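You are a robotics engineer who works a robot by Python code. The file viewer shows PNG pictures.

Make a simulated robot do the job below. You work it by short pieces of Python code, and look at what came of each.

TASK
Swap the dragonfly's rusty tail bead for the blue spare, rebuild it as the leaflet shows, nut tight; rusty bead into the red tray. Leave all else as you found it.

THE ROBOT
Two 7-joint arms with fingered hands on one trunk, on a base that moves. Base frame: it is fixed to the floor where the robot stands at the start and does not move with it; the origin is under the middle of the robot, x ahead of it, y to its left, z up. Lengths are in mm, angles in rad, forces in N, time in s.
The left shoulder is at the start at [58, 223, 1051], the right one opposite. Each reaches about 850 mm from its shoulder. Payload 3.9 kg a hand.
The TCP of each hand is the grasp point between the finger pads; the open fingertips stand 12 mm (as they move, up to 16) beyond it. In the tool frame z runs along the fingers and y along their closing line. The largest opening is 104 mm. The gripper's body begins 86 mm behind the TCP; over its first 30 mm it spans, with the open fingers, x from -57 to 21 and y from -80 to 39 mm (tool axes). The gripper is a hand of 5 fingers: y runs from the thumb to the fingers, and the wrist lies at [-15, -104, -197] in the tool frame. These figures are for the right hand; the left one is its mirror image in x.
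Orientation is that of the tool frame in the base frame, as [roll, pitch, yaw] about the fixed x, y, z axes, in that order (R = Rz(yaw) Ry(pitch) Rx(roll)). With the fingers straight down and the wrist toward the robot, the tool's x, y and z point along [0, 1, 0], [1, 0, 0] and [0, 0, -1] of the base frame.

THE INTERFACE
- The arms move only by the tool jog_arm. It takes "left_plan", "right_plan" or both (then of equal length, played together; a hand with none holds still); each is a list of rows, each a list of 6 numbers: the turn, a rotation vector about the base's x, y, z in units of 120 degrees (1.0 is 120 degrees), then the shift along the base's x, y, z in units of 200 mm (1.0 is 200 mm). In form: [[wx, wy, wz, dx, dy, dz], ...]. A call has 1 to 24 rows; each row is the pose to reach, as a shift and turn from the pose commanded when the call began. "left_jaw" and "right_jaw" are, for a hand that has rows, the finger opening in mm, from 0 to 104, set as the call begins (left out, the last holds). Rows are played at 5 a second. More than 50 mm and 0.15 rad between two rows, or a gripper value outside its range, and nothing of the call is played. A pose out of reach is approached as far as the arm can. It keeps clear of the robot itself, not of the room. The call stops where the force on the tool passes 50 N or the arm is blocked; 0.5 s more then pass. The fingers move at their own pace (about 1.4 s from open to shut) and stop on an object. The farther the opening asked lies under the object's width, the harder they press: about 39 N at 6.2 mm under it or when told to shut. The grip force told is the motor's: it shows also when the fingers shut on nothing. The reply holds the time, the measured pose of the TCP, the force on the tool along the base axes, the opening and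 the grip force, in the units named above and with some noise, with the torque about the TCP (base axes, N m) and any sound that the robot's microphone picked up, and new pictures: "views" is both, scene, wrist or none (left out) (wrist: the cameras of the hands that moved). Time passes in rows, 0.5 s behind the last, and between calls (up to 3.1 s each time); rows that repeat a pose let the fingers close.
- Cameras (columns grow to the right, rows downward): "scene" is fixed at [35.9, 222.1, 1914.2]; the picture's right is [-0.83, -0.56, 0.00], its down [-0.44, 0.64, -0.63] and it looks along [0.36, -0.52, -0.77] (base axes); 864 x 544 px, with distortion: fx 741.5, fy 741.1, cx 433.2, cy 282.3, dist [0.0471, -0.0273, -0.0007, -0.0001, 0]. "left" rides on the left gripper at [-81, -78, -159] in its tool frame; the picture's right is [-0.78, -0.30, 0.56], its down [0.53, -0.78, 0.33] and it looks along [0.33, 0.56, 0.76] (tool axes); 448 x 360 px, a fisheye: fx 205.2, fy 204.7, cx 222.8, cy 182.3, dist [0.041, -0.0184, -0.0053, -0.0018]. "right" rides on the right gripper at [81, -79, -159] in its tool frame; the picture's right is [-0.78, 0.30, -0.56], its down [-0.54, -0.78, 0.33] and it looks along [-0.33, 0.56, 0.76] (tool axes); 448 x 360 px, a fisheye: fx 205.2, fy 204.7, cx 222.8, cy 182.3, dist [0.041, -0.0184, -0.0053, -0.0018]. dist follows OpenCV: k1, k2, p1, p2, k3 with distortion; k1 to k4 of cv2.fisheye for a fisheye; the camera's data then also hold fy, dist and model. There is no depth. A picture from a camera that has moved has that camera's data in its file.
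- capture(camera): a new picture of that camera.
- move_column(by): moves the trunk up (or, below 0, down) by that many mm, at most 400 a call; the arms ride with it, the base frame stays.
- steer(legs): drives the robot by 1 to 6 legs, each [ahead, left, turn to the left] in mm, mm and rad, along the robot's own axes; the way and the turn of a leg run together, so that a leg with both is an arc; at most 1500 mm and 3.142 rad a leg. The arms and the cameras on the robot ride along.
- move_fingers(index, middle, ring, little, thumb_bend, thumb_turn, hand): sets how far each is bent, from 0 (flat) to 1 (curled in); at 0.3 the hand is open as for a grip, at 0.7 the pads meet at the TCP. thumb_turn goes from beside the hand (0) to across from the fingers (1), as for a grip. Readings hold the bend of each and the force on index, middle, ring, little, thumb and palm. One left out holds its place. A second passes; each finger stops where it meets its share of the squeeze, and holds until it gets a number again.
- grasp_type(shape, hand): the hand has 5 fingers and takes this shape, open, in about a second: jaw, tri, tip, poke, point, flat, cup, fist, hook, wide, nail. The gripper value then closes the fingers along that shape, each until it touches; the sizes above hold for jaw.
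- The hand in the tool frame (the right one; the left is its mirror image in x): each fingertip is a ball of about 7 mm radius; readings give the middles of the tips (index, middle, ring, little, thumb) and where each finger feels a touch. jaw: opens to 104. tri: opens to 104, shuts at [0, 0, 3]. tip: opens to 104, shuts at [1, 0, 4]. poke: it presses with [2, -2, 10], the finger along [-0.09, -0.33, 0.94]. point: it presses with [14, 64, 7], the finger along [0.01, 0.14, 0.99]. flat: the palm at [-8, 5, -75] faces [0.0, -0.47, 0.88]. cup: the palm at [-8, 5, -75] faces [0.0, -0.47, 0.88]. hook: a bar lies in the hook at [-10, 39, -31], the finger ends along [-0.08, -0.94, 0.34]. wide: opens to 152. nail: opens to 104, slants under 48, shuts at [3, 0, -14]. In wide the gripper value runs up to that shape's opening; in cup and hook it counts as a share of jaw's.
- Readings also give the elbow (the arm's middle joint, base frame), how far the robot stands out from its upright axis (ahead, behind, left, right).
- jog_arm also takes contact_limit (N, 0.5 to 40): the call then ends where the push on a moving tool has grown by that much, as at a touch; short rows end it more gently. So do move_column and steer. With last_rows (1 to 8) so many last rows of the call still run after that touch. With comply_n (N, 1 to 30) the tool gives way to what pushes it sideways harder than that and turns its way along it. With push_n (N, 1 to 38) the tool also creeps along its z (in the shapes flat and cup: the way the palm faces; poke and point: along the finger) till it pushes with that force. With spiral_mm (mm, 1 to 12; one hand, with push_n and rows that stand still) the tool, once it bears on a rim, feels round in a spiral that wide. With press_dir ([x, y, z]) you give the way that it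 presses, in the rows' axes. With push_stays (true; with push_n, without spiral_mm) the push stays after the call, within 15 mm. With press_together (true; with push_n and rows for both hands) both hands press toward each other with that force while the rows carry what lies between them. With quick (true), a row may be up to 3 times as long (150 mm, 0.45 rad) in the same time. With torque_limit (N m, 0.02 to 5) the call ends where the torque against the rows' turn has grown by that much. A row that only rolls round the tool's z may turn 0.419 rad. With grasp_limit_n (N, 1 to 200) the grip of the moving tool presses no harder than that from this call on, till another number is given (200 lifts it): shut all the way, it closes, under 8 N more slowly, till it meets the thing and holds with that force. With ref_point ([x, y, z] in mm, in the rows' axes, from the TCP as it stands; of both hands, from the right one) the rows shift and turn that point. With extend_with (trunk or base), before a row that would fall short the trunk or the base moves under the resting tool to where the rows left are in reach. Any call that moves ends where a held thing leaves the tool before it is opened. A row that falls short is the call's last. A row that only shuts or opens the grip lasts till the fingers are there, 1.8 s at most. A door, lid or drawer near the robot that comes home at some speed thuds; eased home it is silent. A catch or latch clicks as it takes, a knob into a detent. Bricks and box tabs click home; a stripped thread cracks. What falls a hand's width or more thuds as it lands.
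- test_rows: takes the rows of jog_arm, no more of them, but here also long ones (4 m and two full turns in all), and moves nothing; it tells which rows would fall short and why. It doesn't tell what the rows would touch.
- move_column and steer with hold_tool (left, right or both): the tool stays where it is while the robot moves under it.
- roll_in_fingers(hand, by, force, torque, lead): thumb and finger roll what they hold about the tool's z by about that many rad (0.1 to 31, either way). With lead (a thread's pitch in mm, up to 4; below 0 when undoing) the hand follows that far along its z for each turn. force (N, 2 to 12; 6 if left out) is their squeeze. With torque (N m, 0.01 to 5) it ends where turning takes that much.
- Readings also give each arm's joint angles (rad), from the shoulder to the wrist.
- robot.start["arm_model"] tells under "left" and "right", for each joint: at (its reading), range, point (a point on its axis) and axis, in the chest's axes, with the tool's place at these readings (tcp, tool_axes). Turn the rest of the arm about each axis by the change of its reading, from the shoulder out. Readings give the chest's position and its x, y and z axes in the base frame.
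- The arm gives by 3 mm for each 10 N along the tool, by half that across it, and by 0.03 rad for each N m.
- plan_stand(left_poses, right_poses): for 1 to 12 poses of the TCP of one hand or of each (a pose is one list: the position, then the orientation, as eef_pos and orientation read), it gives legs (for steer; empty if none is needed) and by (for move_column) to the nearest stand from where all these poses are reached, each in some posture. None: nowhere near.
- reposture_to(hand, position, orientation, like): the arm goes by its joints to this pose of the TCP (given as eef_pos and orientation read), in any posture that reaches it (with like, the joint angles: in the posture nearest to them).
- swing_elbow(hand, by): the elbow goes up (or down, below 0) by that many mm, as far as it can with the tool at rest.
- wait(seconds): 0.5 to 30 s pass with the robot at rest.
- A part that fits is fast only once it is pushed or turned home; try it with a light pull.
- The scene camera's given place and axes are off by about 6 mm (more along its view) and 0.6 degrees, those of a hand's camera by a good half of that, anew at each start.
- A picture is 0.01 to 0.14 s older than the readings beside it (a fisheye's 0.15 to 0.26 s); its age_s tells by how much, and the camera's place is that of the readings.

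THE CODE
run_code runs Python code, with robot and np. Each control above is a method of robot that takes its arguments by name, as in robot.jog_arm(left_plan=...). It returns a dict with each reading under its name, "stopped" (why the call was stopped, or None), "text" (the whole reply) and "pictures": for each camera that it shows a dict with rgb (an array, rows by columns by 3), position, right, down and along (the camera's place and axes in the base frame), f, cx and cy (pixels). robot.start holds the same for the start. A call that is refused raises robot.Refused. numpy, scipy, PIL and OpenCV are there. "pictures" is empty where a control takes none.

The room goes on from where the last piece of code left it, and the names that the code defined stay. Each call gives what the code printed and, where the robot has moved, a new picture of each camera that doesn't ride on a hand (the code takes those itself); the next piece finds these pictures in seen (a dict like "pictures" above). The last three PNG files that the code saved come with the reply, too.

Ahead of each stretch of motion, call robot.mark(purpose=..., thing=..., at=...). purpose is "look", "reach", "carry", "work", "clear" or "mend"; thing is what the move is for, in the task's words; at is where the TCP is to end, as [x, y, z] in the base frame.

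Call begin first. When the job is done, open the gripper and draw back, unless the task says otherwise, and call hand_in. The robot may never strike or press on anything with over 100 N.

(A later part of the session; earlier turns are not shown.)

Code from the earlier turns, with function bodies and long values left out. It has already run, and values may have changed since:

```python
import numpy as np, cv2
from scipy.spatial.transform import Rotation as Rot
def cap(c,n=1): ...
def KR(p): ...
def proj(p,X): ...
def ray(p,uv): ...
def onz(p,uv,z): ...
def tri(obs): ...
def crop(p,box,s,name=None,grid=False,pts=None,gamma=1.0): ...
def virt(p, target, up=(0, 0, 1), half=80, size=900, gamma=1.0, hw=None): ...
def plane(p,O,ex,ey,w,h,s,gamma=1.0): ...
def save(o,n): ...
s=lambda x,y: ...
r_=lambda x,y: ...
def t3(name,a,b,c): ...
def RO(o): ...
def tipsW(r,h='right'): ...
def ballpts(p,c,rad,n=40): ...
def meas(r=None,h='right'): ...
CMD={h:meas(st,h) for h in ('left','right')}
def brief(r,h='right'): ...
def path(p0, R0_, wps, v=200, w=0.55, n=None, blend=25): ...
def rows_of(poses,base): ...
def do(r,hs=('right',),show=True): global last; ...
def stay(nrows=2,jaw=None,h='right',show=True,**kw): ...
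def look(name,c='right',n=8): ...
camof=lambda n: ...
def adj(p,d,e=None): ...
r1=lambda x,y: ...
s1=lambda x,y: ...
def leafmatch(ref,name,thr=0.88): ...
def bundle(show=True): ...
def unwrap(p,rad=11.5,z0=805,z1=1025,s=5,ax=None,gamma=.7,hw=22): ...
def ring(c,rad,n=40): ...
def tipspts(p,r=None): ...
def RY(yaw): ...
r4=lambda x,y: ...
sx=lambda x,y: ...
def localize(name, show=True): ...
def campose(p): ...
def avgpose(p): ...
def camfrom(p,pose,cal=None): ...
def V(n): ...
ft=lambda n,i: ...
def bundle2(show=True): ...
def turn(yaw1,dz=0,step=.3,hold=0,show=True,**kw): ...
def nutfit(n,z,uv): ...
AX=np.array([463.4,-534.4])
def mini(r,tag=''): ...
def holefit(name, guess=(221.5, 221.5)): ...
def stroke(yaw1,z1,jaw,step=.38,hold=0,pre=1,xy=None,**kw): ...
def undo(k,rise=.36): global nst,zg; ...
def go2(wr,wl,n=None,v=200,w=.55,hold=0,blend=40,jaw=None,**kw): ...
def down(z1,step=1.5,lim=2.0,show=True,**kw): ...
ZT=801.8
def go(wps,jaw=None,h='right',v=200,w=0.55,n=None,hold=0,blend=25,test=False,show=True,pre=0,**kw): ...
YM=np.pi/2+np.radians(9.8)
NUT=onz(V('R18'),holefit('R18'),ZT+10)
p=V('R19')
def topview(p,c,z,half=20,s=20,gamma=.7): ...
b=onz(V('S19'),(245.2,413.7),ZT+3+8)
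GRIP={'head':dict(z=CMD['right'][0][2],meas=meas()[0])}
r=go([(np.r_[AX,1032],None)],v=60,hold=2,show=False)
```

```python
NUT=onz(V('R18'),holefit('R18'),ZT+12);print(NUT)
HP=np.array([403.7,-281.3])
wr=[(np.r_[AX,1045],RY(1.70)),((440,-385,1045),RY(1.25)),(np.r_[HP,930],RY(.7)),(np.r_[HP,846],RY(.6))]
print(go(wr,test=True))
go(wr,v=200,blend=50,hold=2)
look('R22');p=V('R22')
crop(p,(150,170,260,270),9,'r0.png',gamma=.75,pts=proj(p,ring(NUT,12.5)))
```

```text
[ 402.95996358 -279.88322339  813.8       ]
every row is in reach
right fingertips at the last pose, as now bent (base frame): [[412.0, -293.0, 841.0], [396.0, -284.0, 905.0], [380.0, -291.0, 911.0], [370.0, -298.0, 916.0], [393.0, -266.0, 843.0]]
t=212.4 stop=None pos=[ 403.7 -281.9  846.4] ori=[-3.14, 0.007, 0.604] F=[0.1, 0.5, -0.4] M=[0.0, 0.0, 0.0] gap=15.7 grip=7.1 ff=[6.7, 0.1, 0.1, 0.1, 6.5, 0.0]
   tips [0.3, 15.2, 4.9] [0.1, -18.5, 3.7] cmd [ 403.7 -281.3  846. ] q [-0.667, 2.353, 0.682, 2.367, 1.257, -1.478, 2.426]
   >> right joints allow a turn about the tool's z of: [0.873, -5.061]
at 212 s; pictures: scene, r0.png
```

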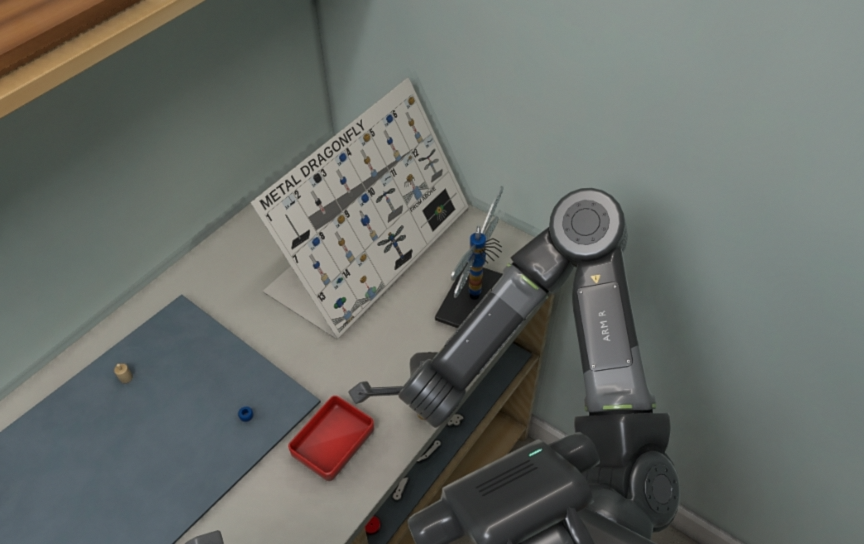

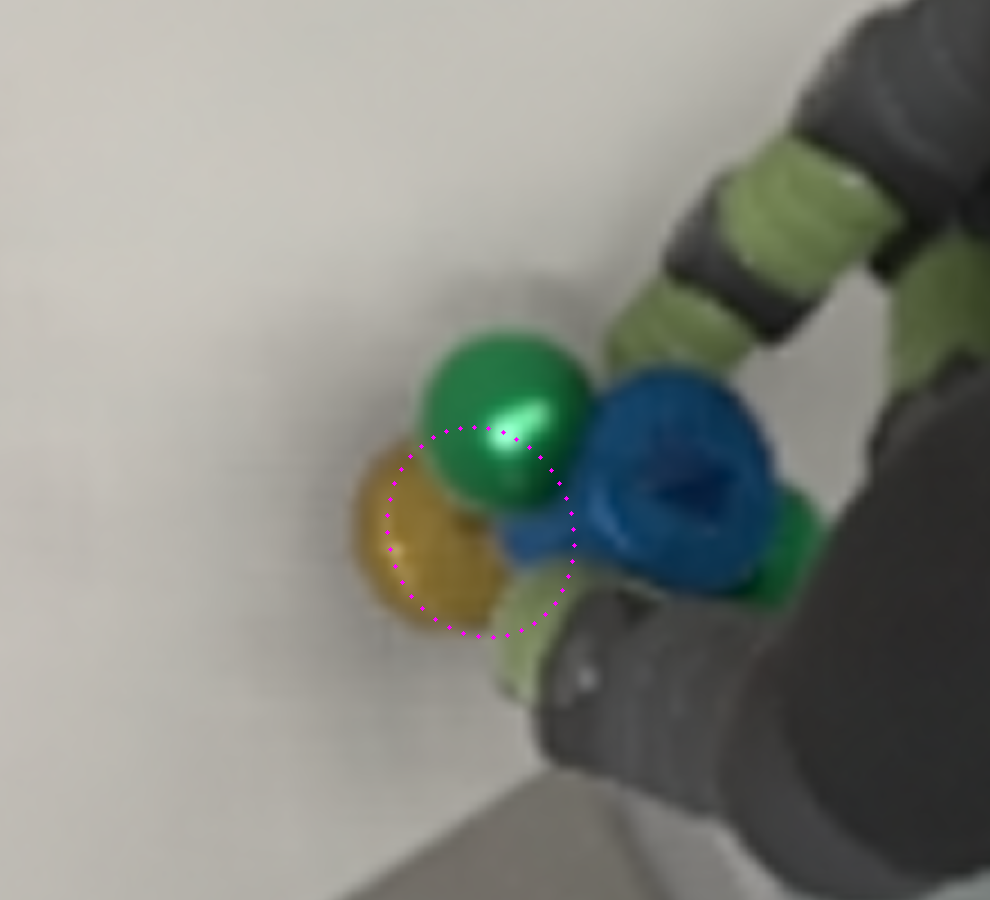

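```python
n2=onz(V('R22'),(150+474/9,170+522/9),ZT+12);print(n2,tri([(V('R22'),(150+474/9,170+522/9)),(V('R18'),holefit('R18'))]))
d=np.clip((n2-NUT)[:2]*.7,-2,2);HP=HP+d
go([(np.r_[HP,835],RY(.6))],v=50,show=False)
r=down(820,step=1.2,lim=1.5)
look('R23');GRIP['head'].update(zdown=meas()[0][2])
crop(V('R23'),(150,170,260,270),8,'r0.png',gamma=.75)
```

```text
[ 404.43284323 -279.38760002  813.8       ] (array([ 404.10489752, -281.01339219,  811.31067341]), [array([ 0.1, -0.1]), array([-0.2, -0. ])])
t=215.9 stop=stopped in row 10 (right hand): the force on the tool changed by as much as was asked; the commanded pose now lies on the row's line, as far along as the tool got pos=[ 403.6 -280.6  825.7] ori=[-3.14, 0.007, 0.604] F=[-0.5, 0.3, 1.7] M=[0.02, 0.01, 0.03] gap=15.7 grip=7.1 ff=[6.7, 0.0, 0.1, 0.0, 7.0, 0.0]
   tips [0.3, 15.2, 4.9] [0.5, -19.5, 3.1] cmd [ 404.7 -281.   825.7] q [-0.719, 2.368, 0.661, 2.361, 1.203, -1.459, 2.47]
   >> right joints allow a turn about the tool's z of: [0.873, -1.571]
   >> stopped in row 10 (right hand): the force on the tool changed by as much as was asked; the commanded pose now lies on the row's line, as far along as the tool got
at 216 s; pictures: scene, r0.png
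```

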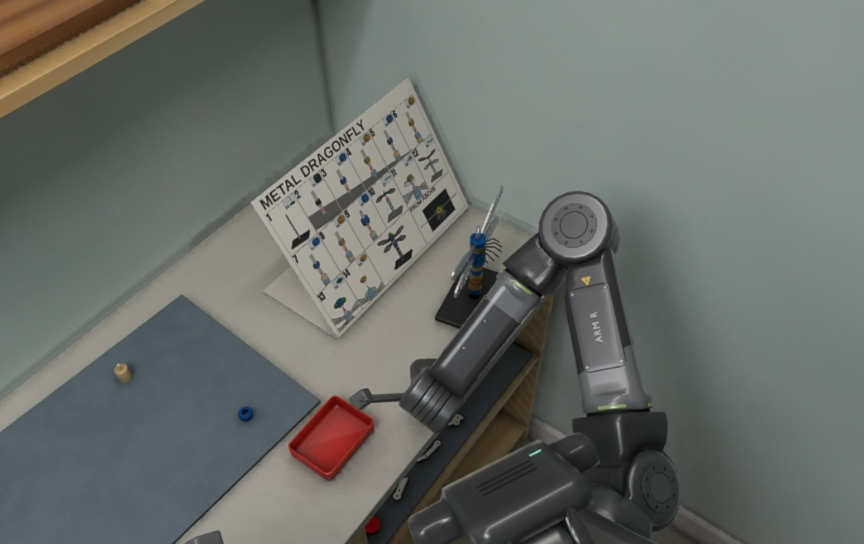

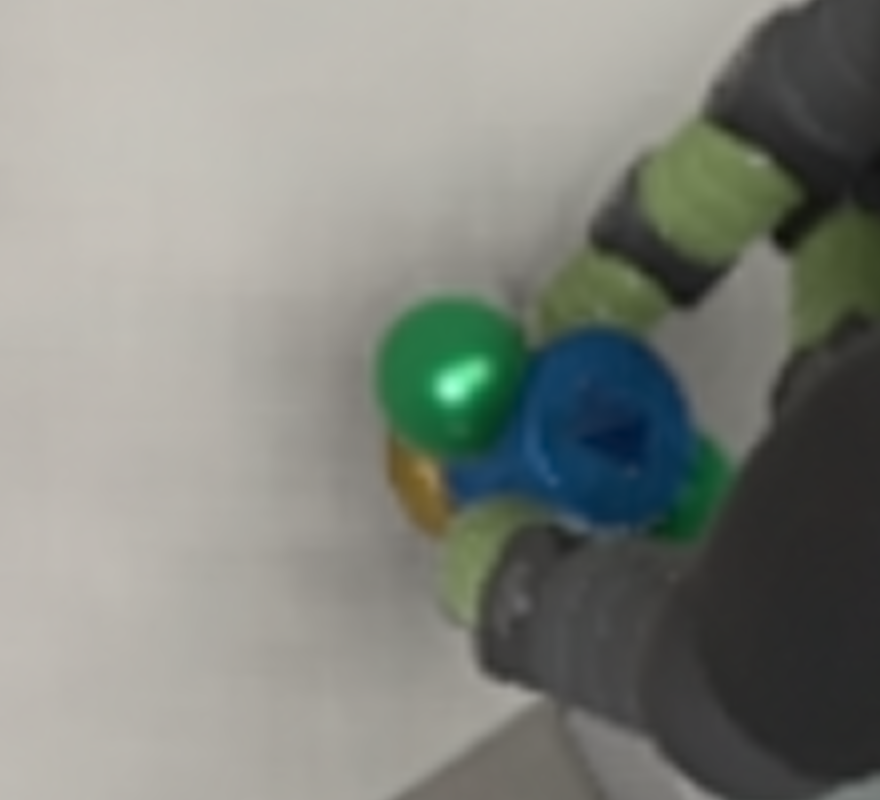

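```python
def RT(yaw,a): return RY(yaw)@Rot.from_rotvec([0,np.radians(a),0]).as_matrix()
PIN=np.array([0,-.5,3.6])
def pp(p,R): return (np.array(p,float)-R@PIN,R)     # pose from the pinch point
def pinch(): return CMD['right'][0]+CMD['right'][1]@PIN
robot.mark(purpose='clear',thing='head',at=[404,-281,860])
go([(np.r_[HP,826.4],None)],jaw=38,n=2,hold=1,show=False)
look('R24');GRIP['head'].update(pose=CMD['right'])
robot.mark(purpose='reach',thing='upper wings',at=[463,-535,976])
Rw=RT(YM,12)
go([(np.r_[HP,925],RY(.65)),((440,-385,1040),RT(1.3,6)),pp(np.r_[AX,1036],Rw),pp(np.r_[AX,1005],Rw)],jaw=42,v=200,blend=50,hold=2)
look('R25');look('S25','scene');p=V('R25')
save(np.hstack([crop(V('R24'),(150,170,260,270),7,gamma=.75),crop(p,(140,170,250,270),7,gamma=.75,pts=np.vstack([proj(p,ring(np.r_[AX,976.5],13)),proj(p,[np.r_[AX,1006]])]))]),'r0.png')
save(np.hstack([unwrap(V(n),s=6,rad=12.5,z0=880,z1=1015) for n in ('S21','R21','R25','R14','S17')]),'s.png')
crop(V('S25'),(390,380,460,450),8,'s2.png',gamma=.75)
```

```text
t=222.2 stop=None pos=[ 463.2 -534.7 1009.4] ori=[3.139, -0.207, 1.746] F=[0.1, -0.5, -1.3] M=[-0.03, 0.01, 0.05] gap=40.7 grip=0.0 ff=[0.1, 0.0, 0.0, 0.1, 0.0, 0.0]
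   tips [-0.1, 26.8, 3.8] [0.5, -27.8, 3.6] cmd [ 464.  -535.1 1008.5] q [-0.183, 1.696, 0.695, 1.358, 1.976, -1.349, -0.222]
   >> right joints allow a turn about the tool's z of: [2.793, -1.047]
at 222 s; pictures: scene, r0.png, s.png, s2.png
```

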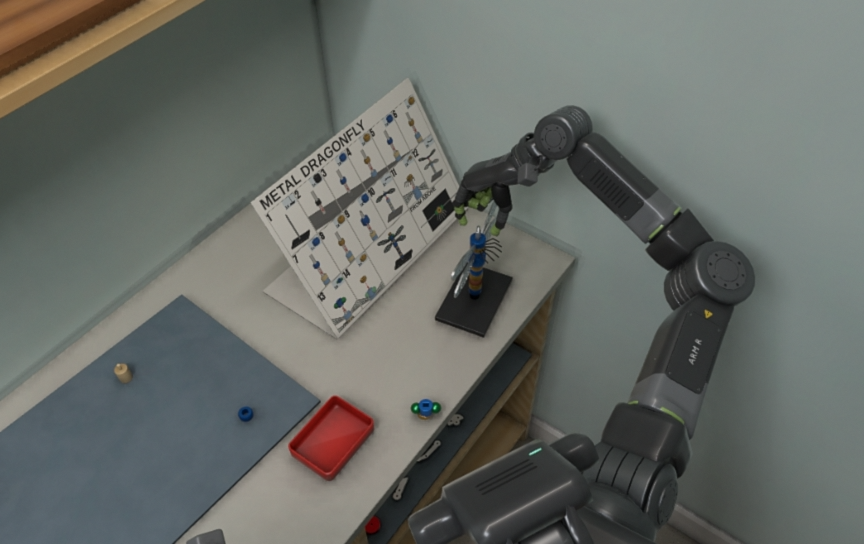

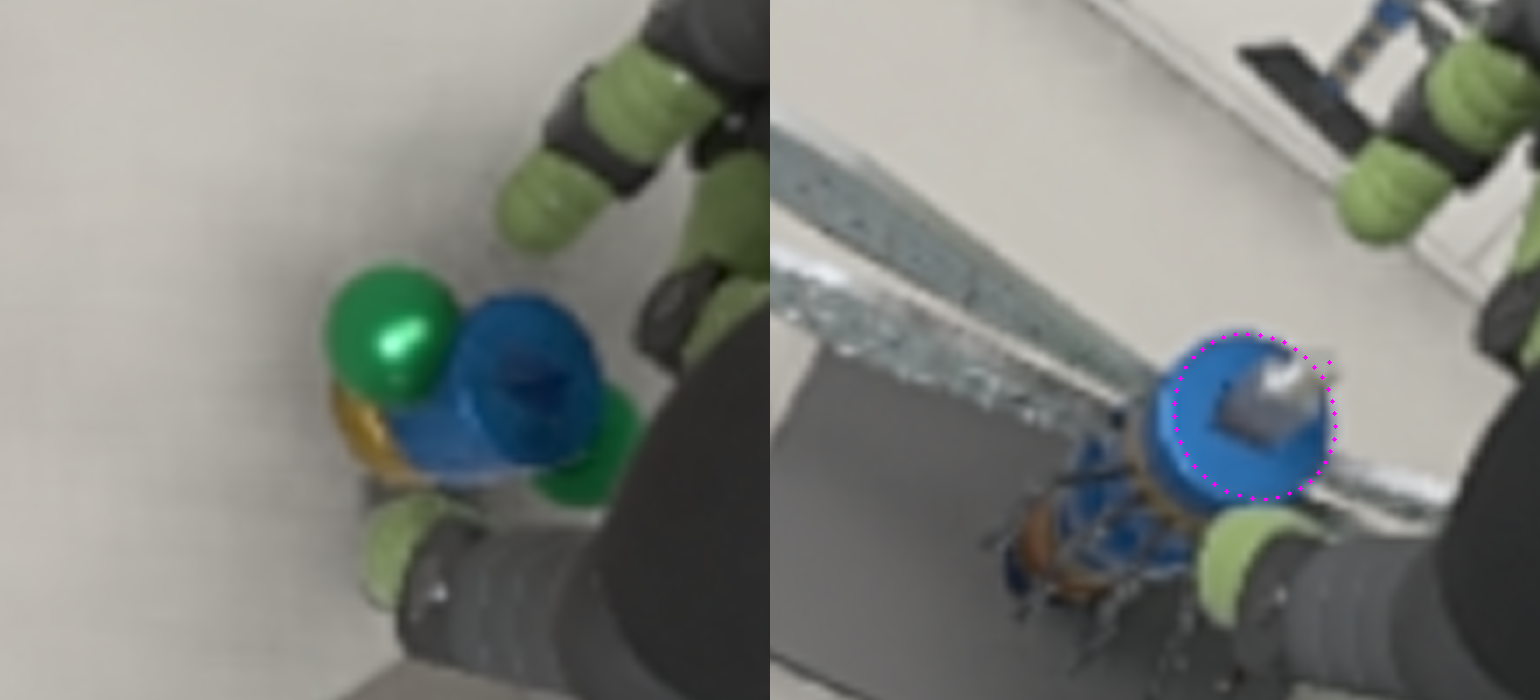

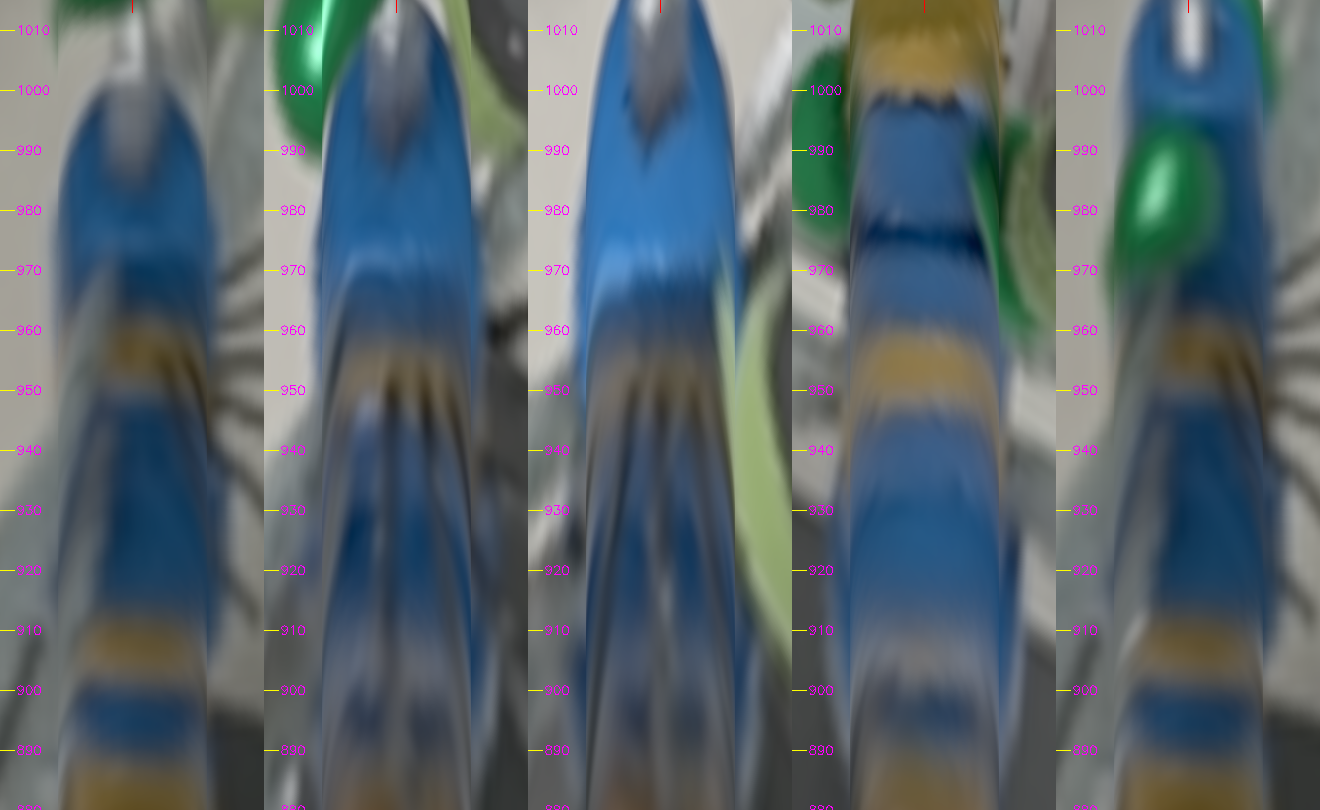

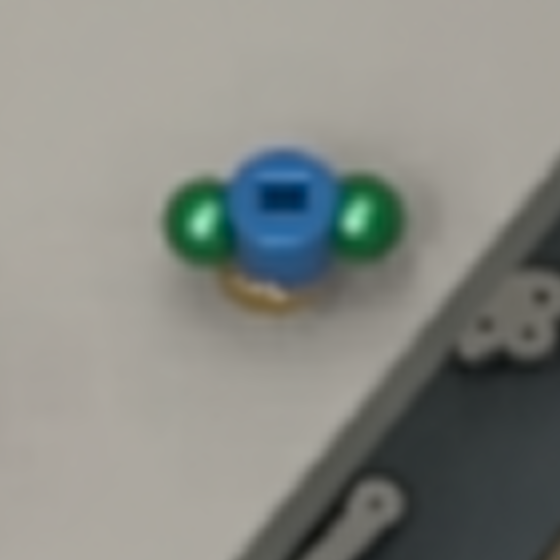

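```python
CMD['right']=(CMD['right'][0]+np.array([-.3,.0,.4]),CMD['right'][1])
def take(name,z,R,jaw=37,f=7,ztop=None,xy=None,v=70,thing=None,dest=None):
    xy=AX if xy is None else xy
    robot.mark(purpose='reach',thing=thing or name,at=[round(float(a)) for a in pp(np.r_[xy,z],R)[0]])
    go([pp(np.r_[xy,z],R)],jaw=jaw,v=v,show=False)
    r=stay(3,jaw=0,grasp_limit_n=f,show=False);mini(r,'grip');print(r.get('right_touch'))
    look('R'+name+'_g');GRIP[name]=dict(z=z,R=R,meas=meas()[0],cmd=CMD['right'],touch=r.get('right_touch'))
    return r
take('upper',970.5,Rw,thing='upper wings')
crop(V('Rupper_g'),(140,160,270,280),8,'r0.png',gamma=.75)
look('S26','scene');crop(V('S26'),(440,170,530,300),8,'s.png',gamma=.75)
```

```text
grip t=225.0 stop=None pos=[463.4, -536.2, 973.9] yaw=1.746 meanF=[-0.4, -0.24, 0.05] M=[0.01, -0.01, -0.01] gap=22.6 ff=5.8,7.1 tips=[-0.7, 18.9, 4.4],[0.2, -19.5, 2.3] cmdz=974.0
[[1.3, 13.3, 3.3], None, None, None, [1.6, -13.6, 3.2]]
at 225 s; pictures: scene, r0.png, s.png
```

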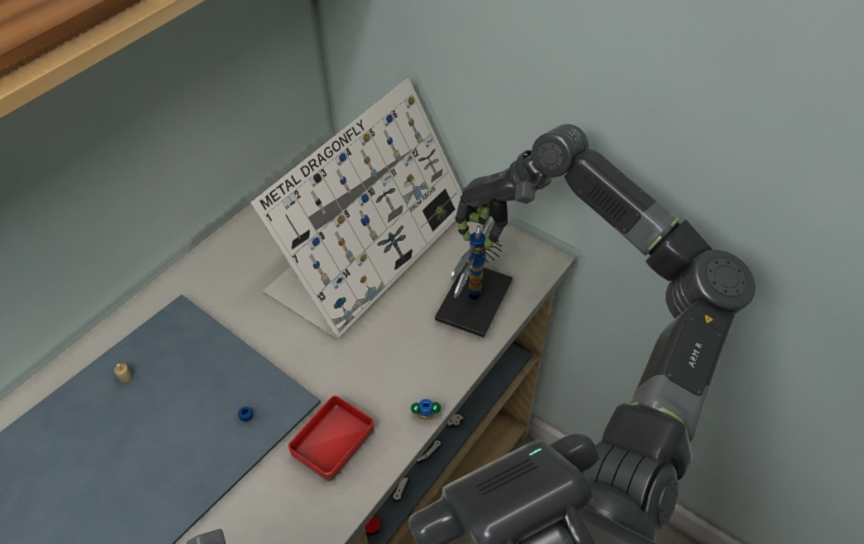

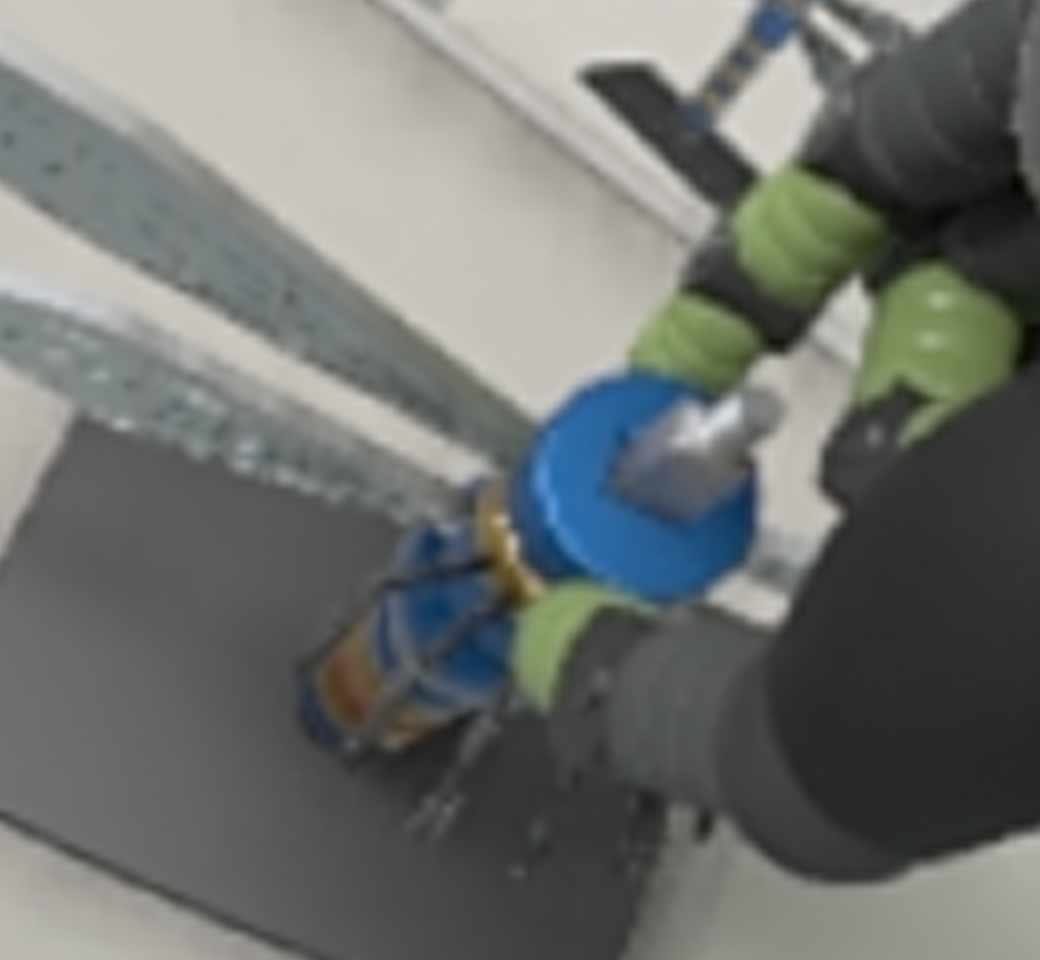

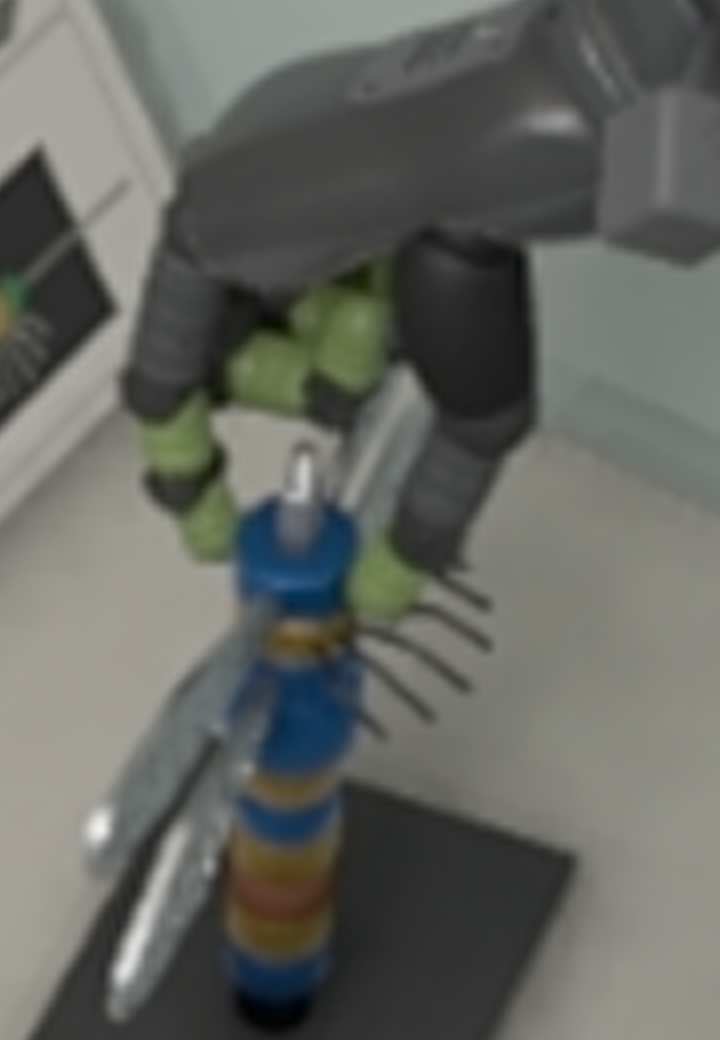

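```python
def lift(name,z1,v=70,dest=(0,0,0),thing=None):
    robot.mark(purpose='carry',thing=thing or name,at=[round(float(a)) for a in dest])
    p=CMD['right'][0].copy();p[2]+=z1-pinch()[2]
    r=go([(p,None)],v=v,hold=2,show=False);mini(r,'lifted')
    look('R'+name+'_l');GRIP[name]['lcmd']=CMD['right'];return r
p=V('Rupper_g');print('hub top',onz(p,(140+640/8,160+490/8),976),'tip',tri([(p,(140+765/8,160+408/8)),(V('S26'),(440+303/8,170+450/8)),(V('R19'),(150+577/10,180+453/10))]))
lift('upper',1028,dest=(555,-330,815),thing='upper wings')
look('S27','scene')
save(np.hstack([crop(V(n),(60,100,270,280),4,gamma=.75) for n in ('Rupper_g','Rupper_l')]),'r0.png')
crop(V('S27'),(430,150,530,300),7,'s.png',gamma=.75)
```

```text
hub top [ 461.18610417 -533.32829627  976.        ] tip (array([ 463.59792838, -535.04978778, 1003.33466238]), [array([ 0.3, -0.4]), array([0. , 0.1]), array([-0.1,  0.2])])
lifted t=227.1 stop=None pos=[465.2, -535.3, 1033.1] yaw=1.746 meanF=[0.15, 0.32, -0.56] M=[0.0, 0.01, 0.01] gap=22.4 ff=3.0,3.1 tips=[0.3, 20.7, 3.9],[1.2, -19.5, 3.6] cmdz=1031.5
at 227 s; pictures: scene, r0.png, s.png
```

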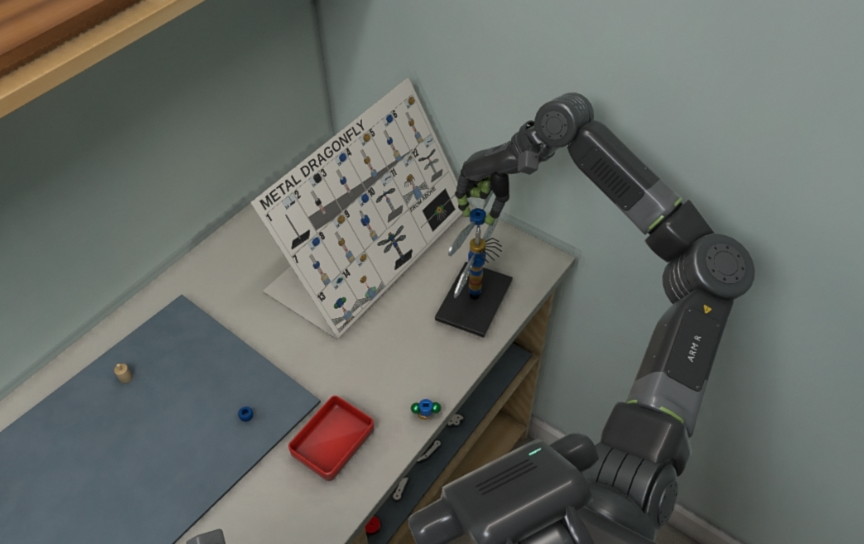

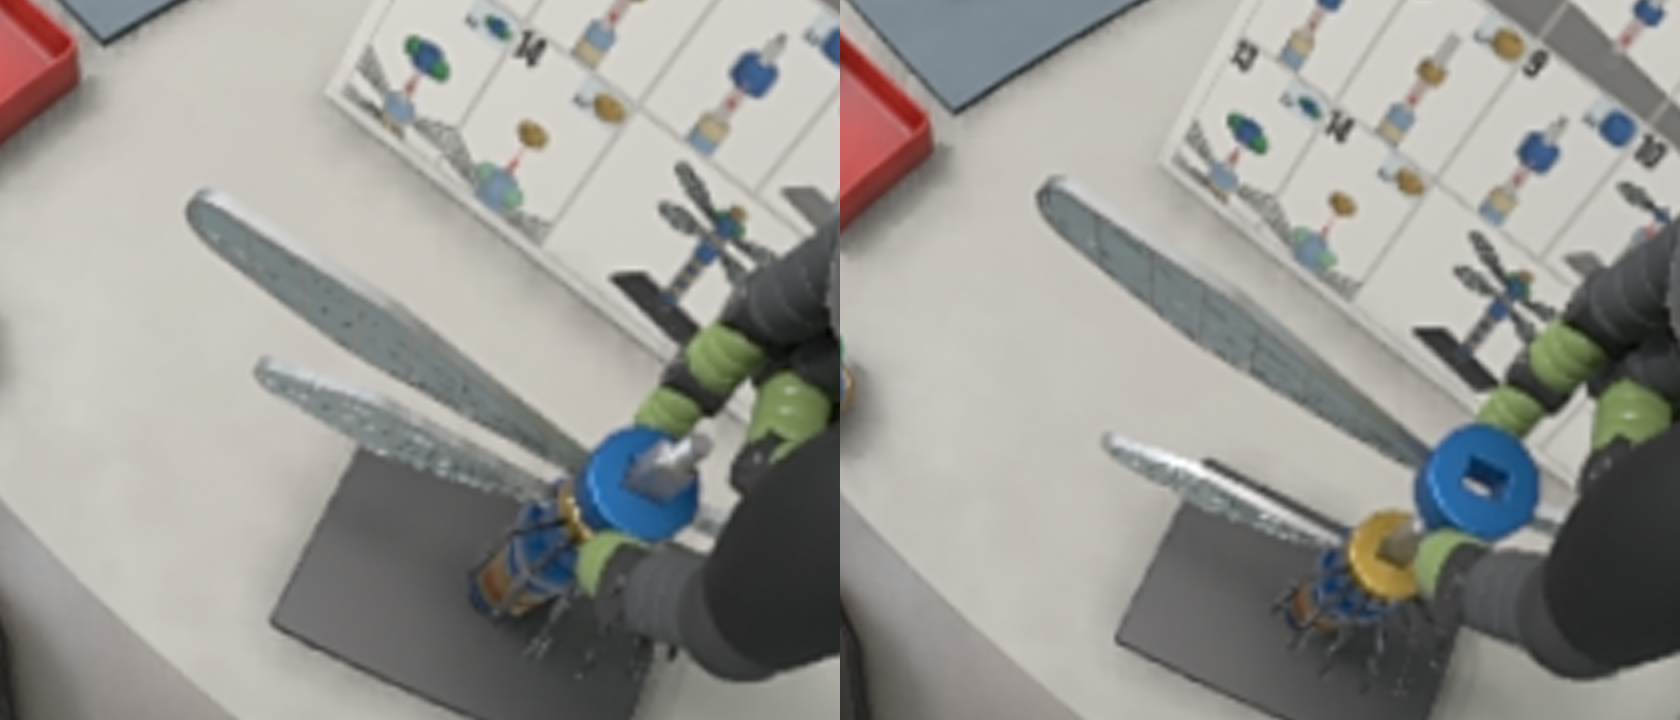

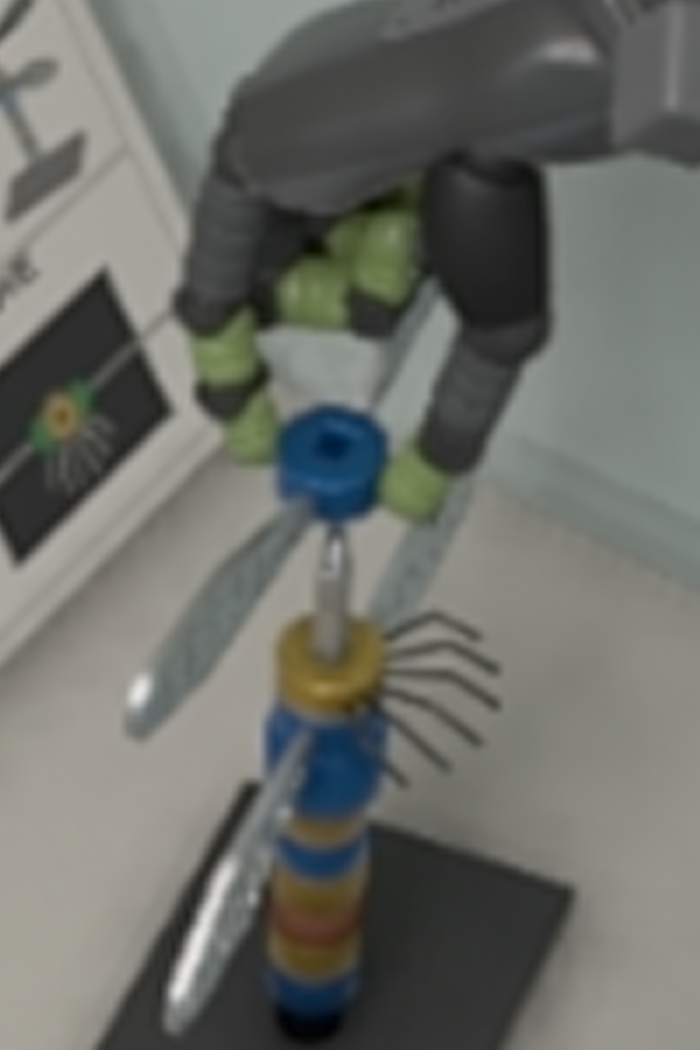

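```python
UP=np.array([567,-310.]);Ru=RT(1.40,12)
wr=[pp(np.r_[AX,1042],Rw),pp((535,-395,1035),RT(1.55,12)),pp(np.r_[UP,930],Ru),pp(np.r_[UP,ZT+8.5+9],Ru)]
print(go(wr,test=True))
r=go(wr,jaw=0,v=160,w=.4,blend=50,show=False,hold=1);mini(r)
look('R28')
r=down(ZT+3,step=1.2,lim=1.5,show=False);mini(r);print(r.get('right_touch'),pinch())
look('R29');look('S29','scene')
save(np.hstack([crop(V(n),(60,100,270,280),4,gamma=.75) for n in ('R28','R29')]),'r0.png')
crop(V('S29'),(300,270,440,430),6,'s.png',gamma=.75)
```

```text
every row is in reach
right fingertips at the last pose, as now bent (base frame): [[587.0, -313.0, 819.0], [561.0, -329.0, 875.0], [555.0, -346.0, 879.0], [553.0, -358.0, 882.0], [549.0, -306.0, 820.0]]
 t=231.2 stop=None pos=[568.0, -311.1, 822.2] yaw=1.402 meanF=None M=[0.01, 0.01, 0.02] gap=25.3 ff=4.4,4.3 tips=[0.0, 18.6, 4.4],[1.2, -20.3, 2.5] cmdz=822.8
 t=234.2 stop=stopped in row 13 (right hand): the force on the tool changed by as much as was asked; the commanded pose now lies on the row's line, as far along as the tool got pos=[567.8, -310.1, 813.3] yaw=1.403 meanF=None M=[-0.01, 0.01, -0.03] gap=24.4 ff=4.3,5.8 tips=[0.0, 18.6, 4.4],[0.9, -19.5, 3.3] cmdz=813.3
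   >> stopped in row 13 (right hand): the force on the tool changed by as much as was asked; the commanded pose now lies on the row's line, as far along as the tool got
[[0.9, 14.6, 4.4], None, None, None, [-0.9, -15.6, 4.9]] [ 567.         -310.          809.77866864]
at 234 s; pictures: scene, r0.png, s.png
```

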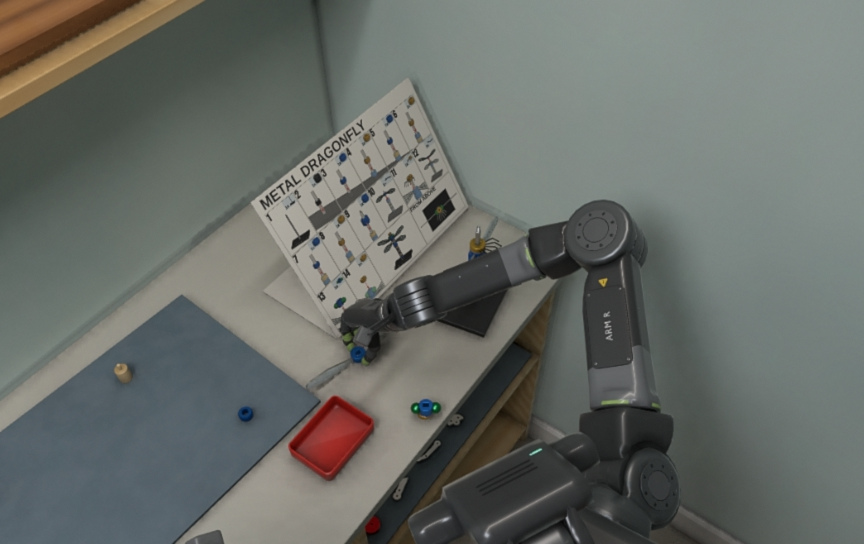

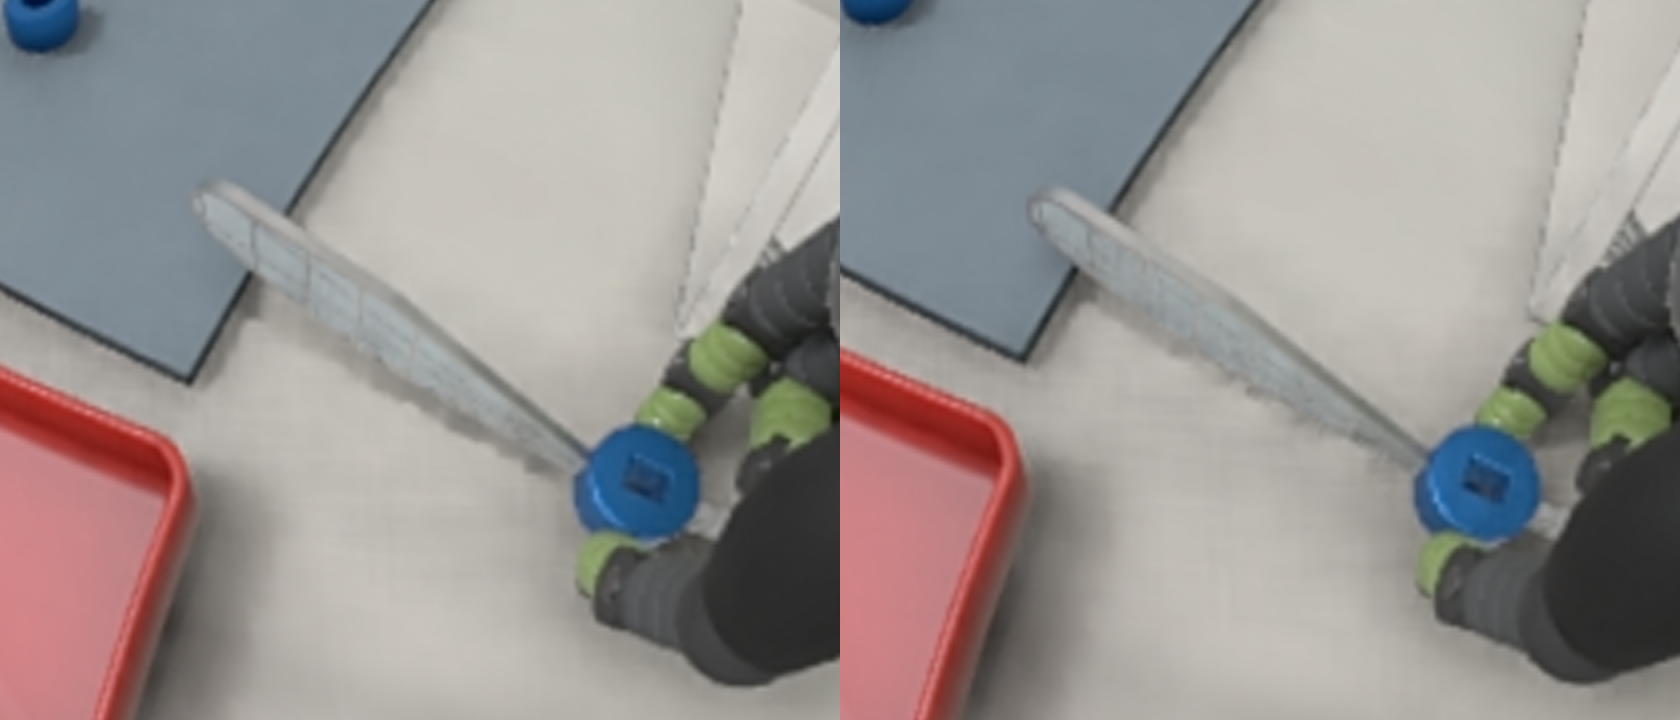

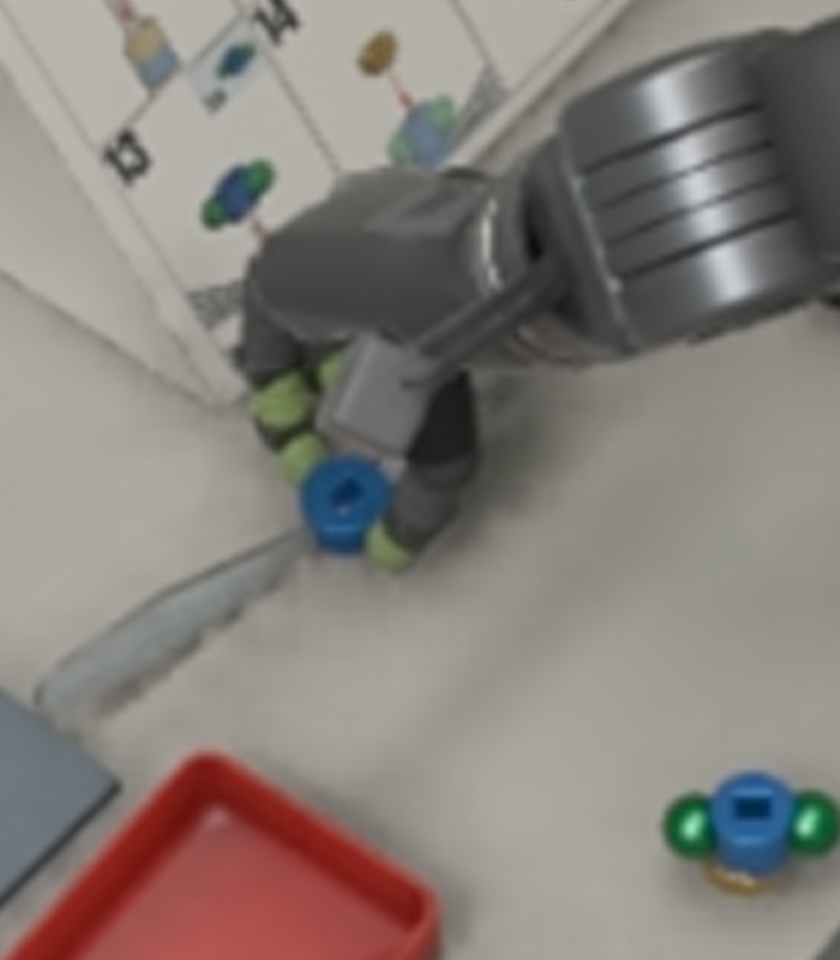

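```python
def release(name,jaw=38,up=.7,thing=None):
    p=CMD['right'][0]+[0,0,up]
    robot.mark(purpose='clear',thing=thing or name,at=[round(float(a)) for a in p+[0,0,40]])
    go([(p,None)],jaw=jaw,n=2,hold=1,show=False)
    look('R'+name+'_r');GRIP[name].update(pose=CMD['right'],pmeas=meas()[0])
release('upper',thing='upper wings')
YL=YM-np.pi/2;Rl=RT(YL,15)
robot.mark(purpose='reach',thing='legs',at=[463,-535,962])
wr=[pp(np.r_[UP,930],Ru),pp((530,-390,1035),RT(.9,13)),pp(np.r_[AX,1036],RT(YL+.1,15)),pp(np.r_[AX,990],Rl)]
print(go(wr,test=True))
r=go(wr,jaw=36,v=200,w=.6,blend=45,hold=2)
look('R30');look('S30','scene');p=V('R30')
save(np.hstack([crop(V('Rupper_r'),(60,100,270,280),4,gamma=.75),crop(p,(150,160,270,280),6,gamma=.75,pts=np.vstack([proj(p,ring(np.r_[AX,962],13)),proj(p,[np.r_[AX,1003.3]])]))]),'r0.png')
save(np.hstack([topview(V('Rupper_l'),AX,957,half=50,s=8),topview(p,AX,957,half=50,s=8)]),'r1.png')
```

```text
every row is in reach
right fingertips at the last pose, as now bent (base frame): [[468.0, -560.0, 988.0], [442.0, -534.0, 1035.0], [424.0, -534.0, 1039.0], [411.0, -534.0, 1043.0], [459.0, -506.0, 989.0]]
t=239.9 stop=None pos=[ 463.2 -535.5  993.1] ori=[-3.139, -0.261, 0.173] F=[0.3, 0.4, 0.4] M=[0.04, 0.0, -0.01] gap=35.5 grip=0.1 ff=[0.0, 0.1, 0.1, 0.1, 0.0, 0.0]
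   tips [-0.1, 25.2, 3.2] [0.1, -26.7, 3.0] cmd [ 462.6 -535.1  993.5] q [0.087, 1.96, 0.19, 1.854, 1.288, -1.45, 1.864]
   >> right joints allow a turn about the tool's z of: [2.094, -2.967]
at 240 s; pictures: scene, r0.png, r1.png
```

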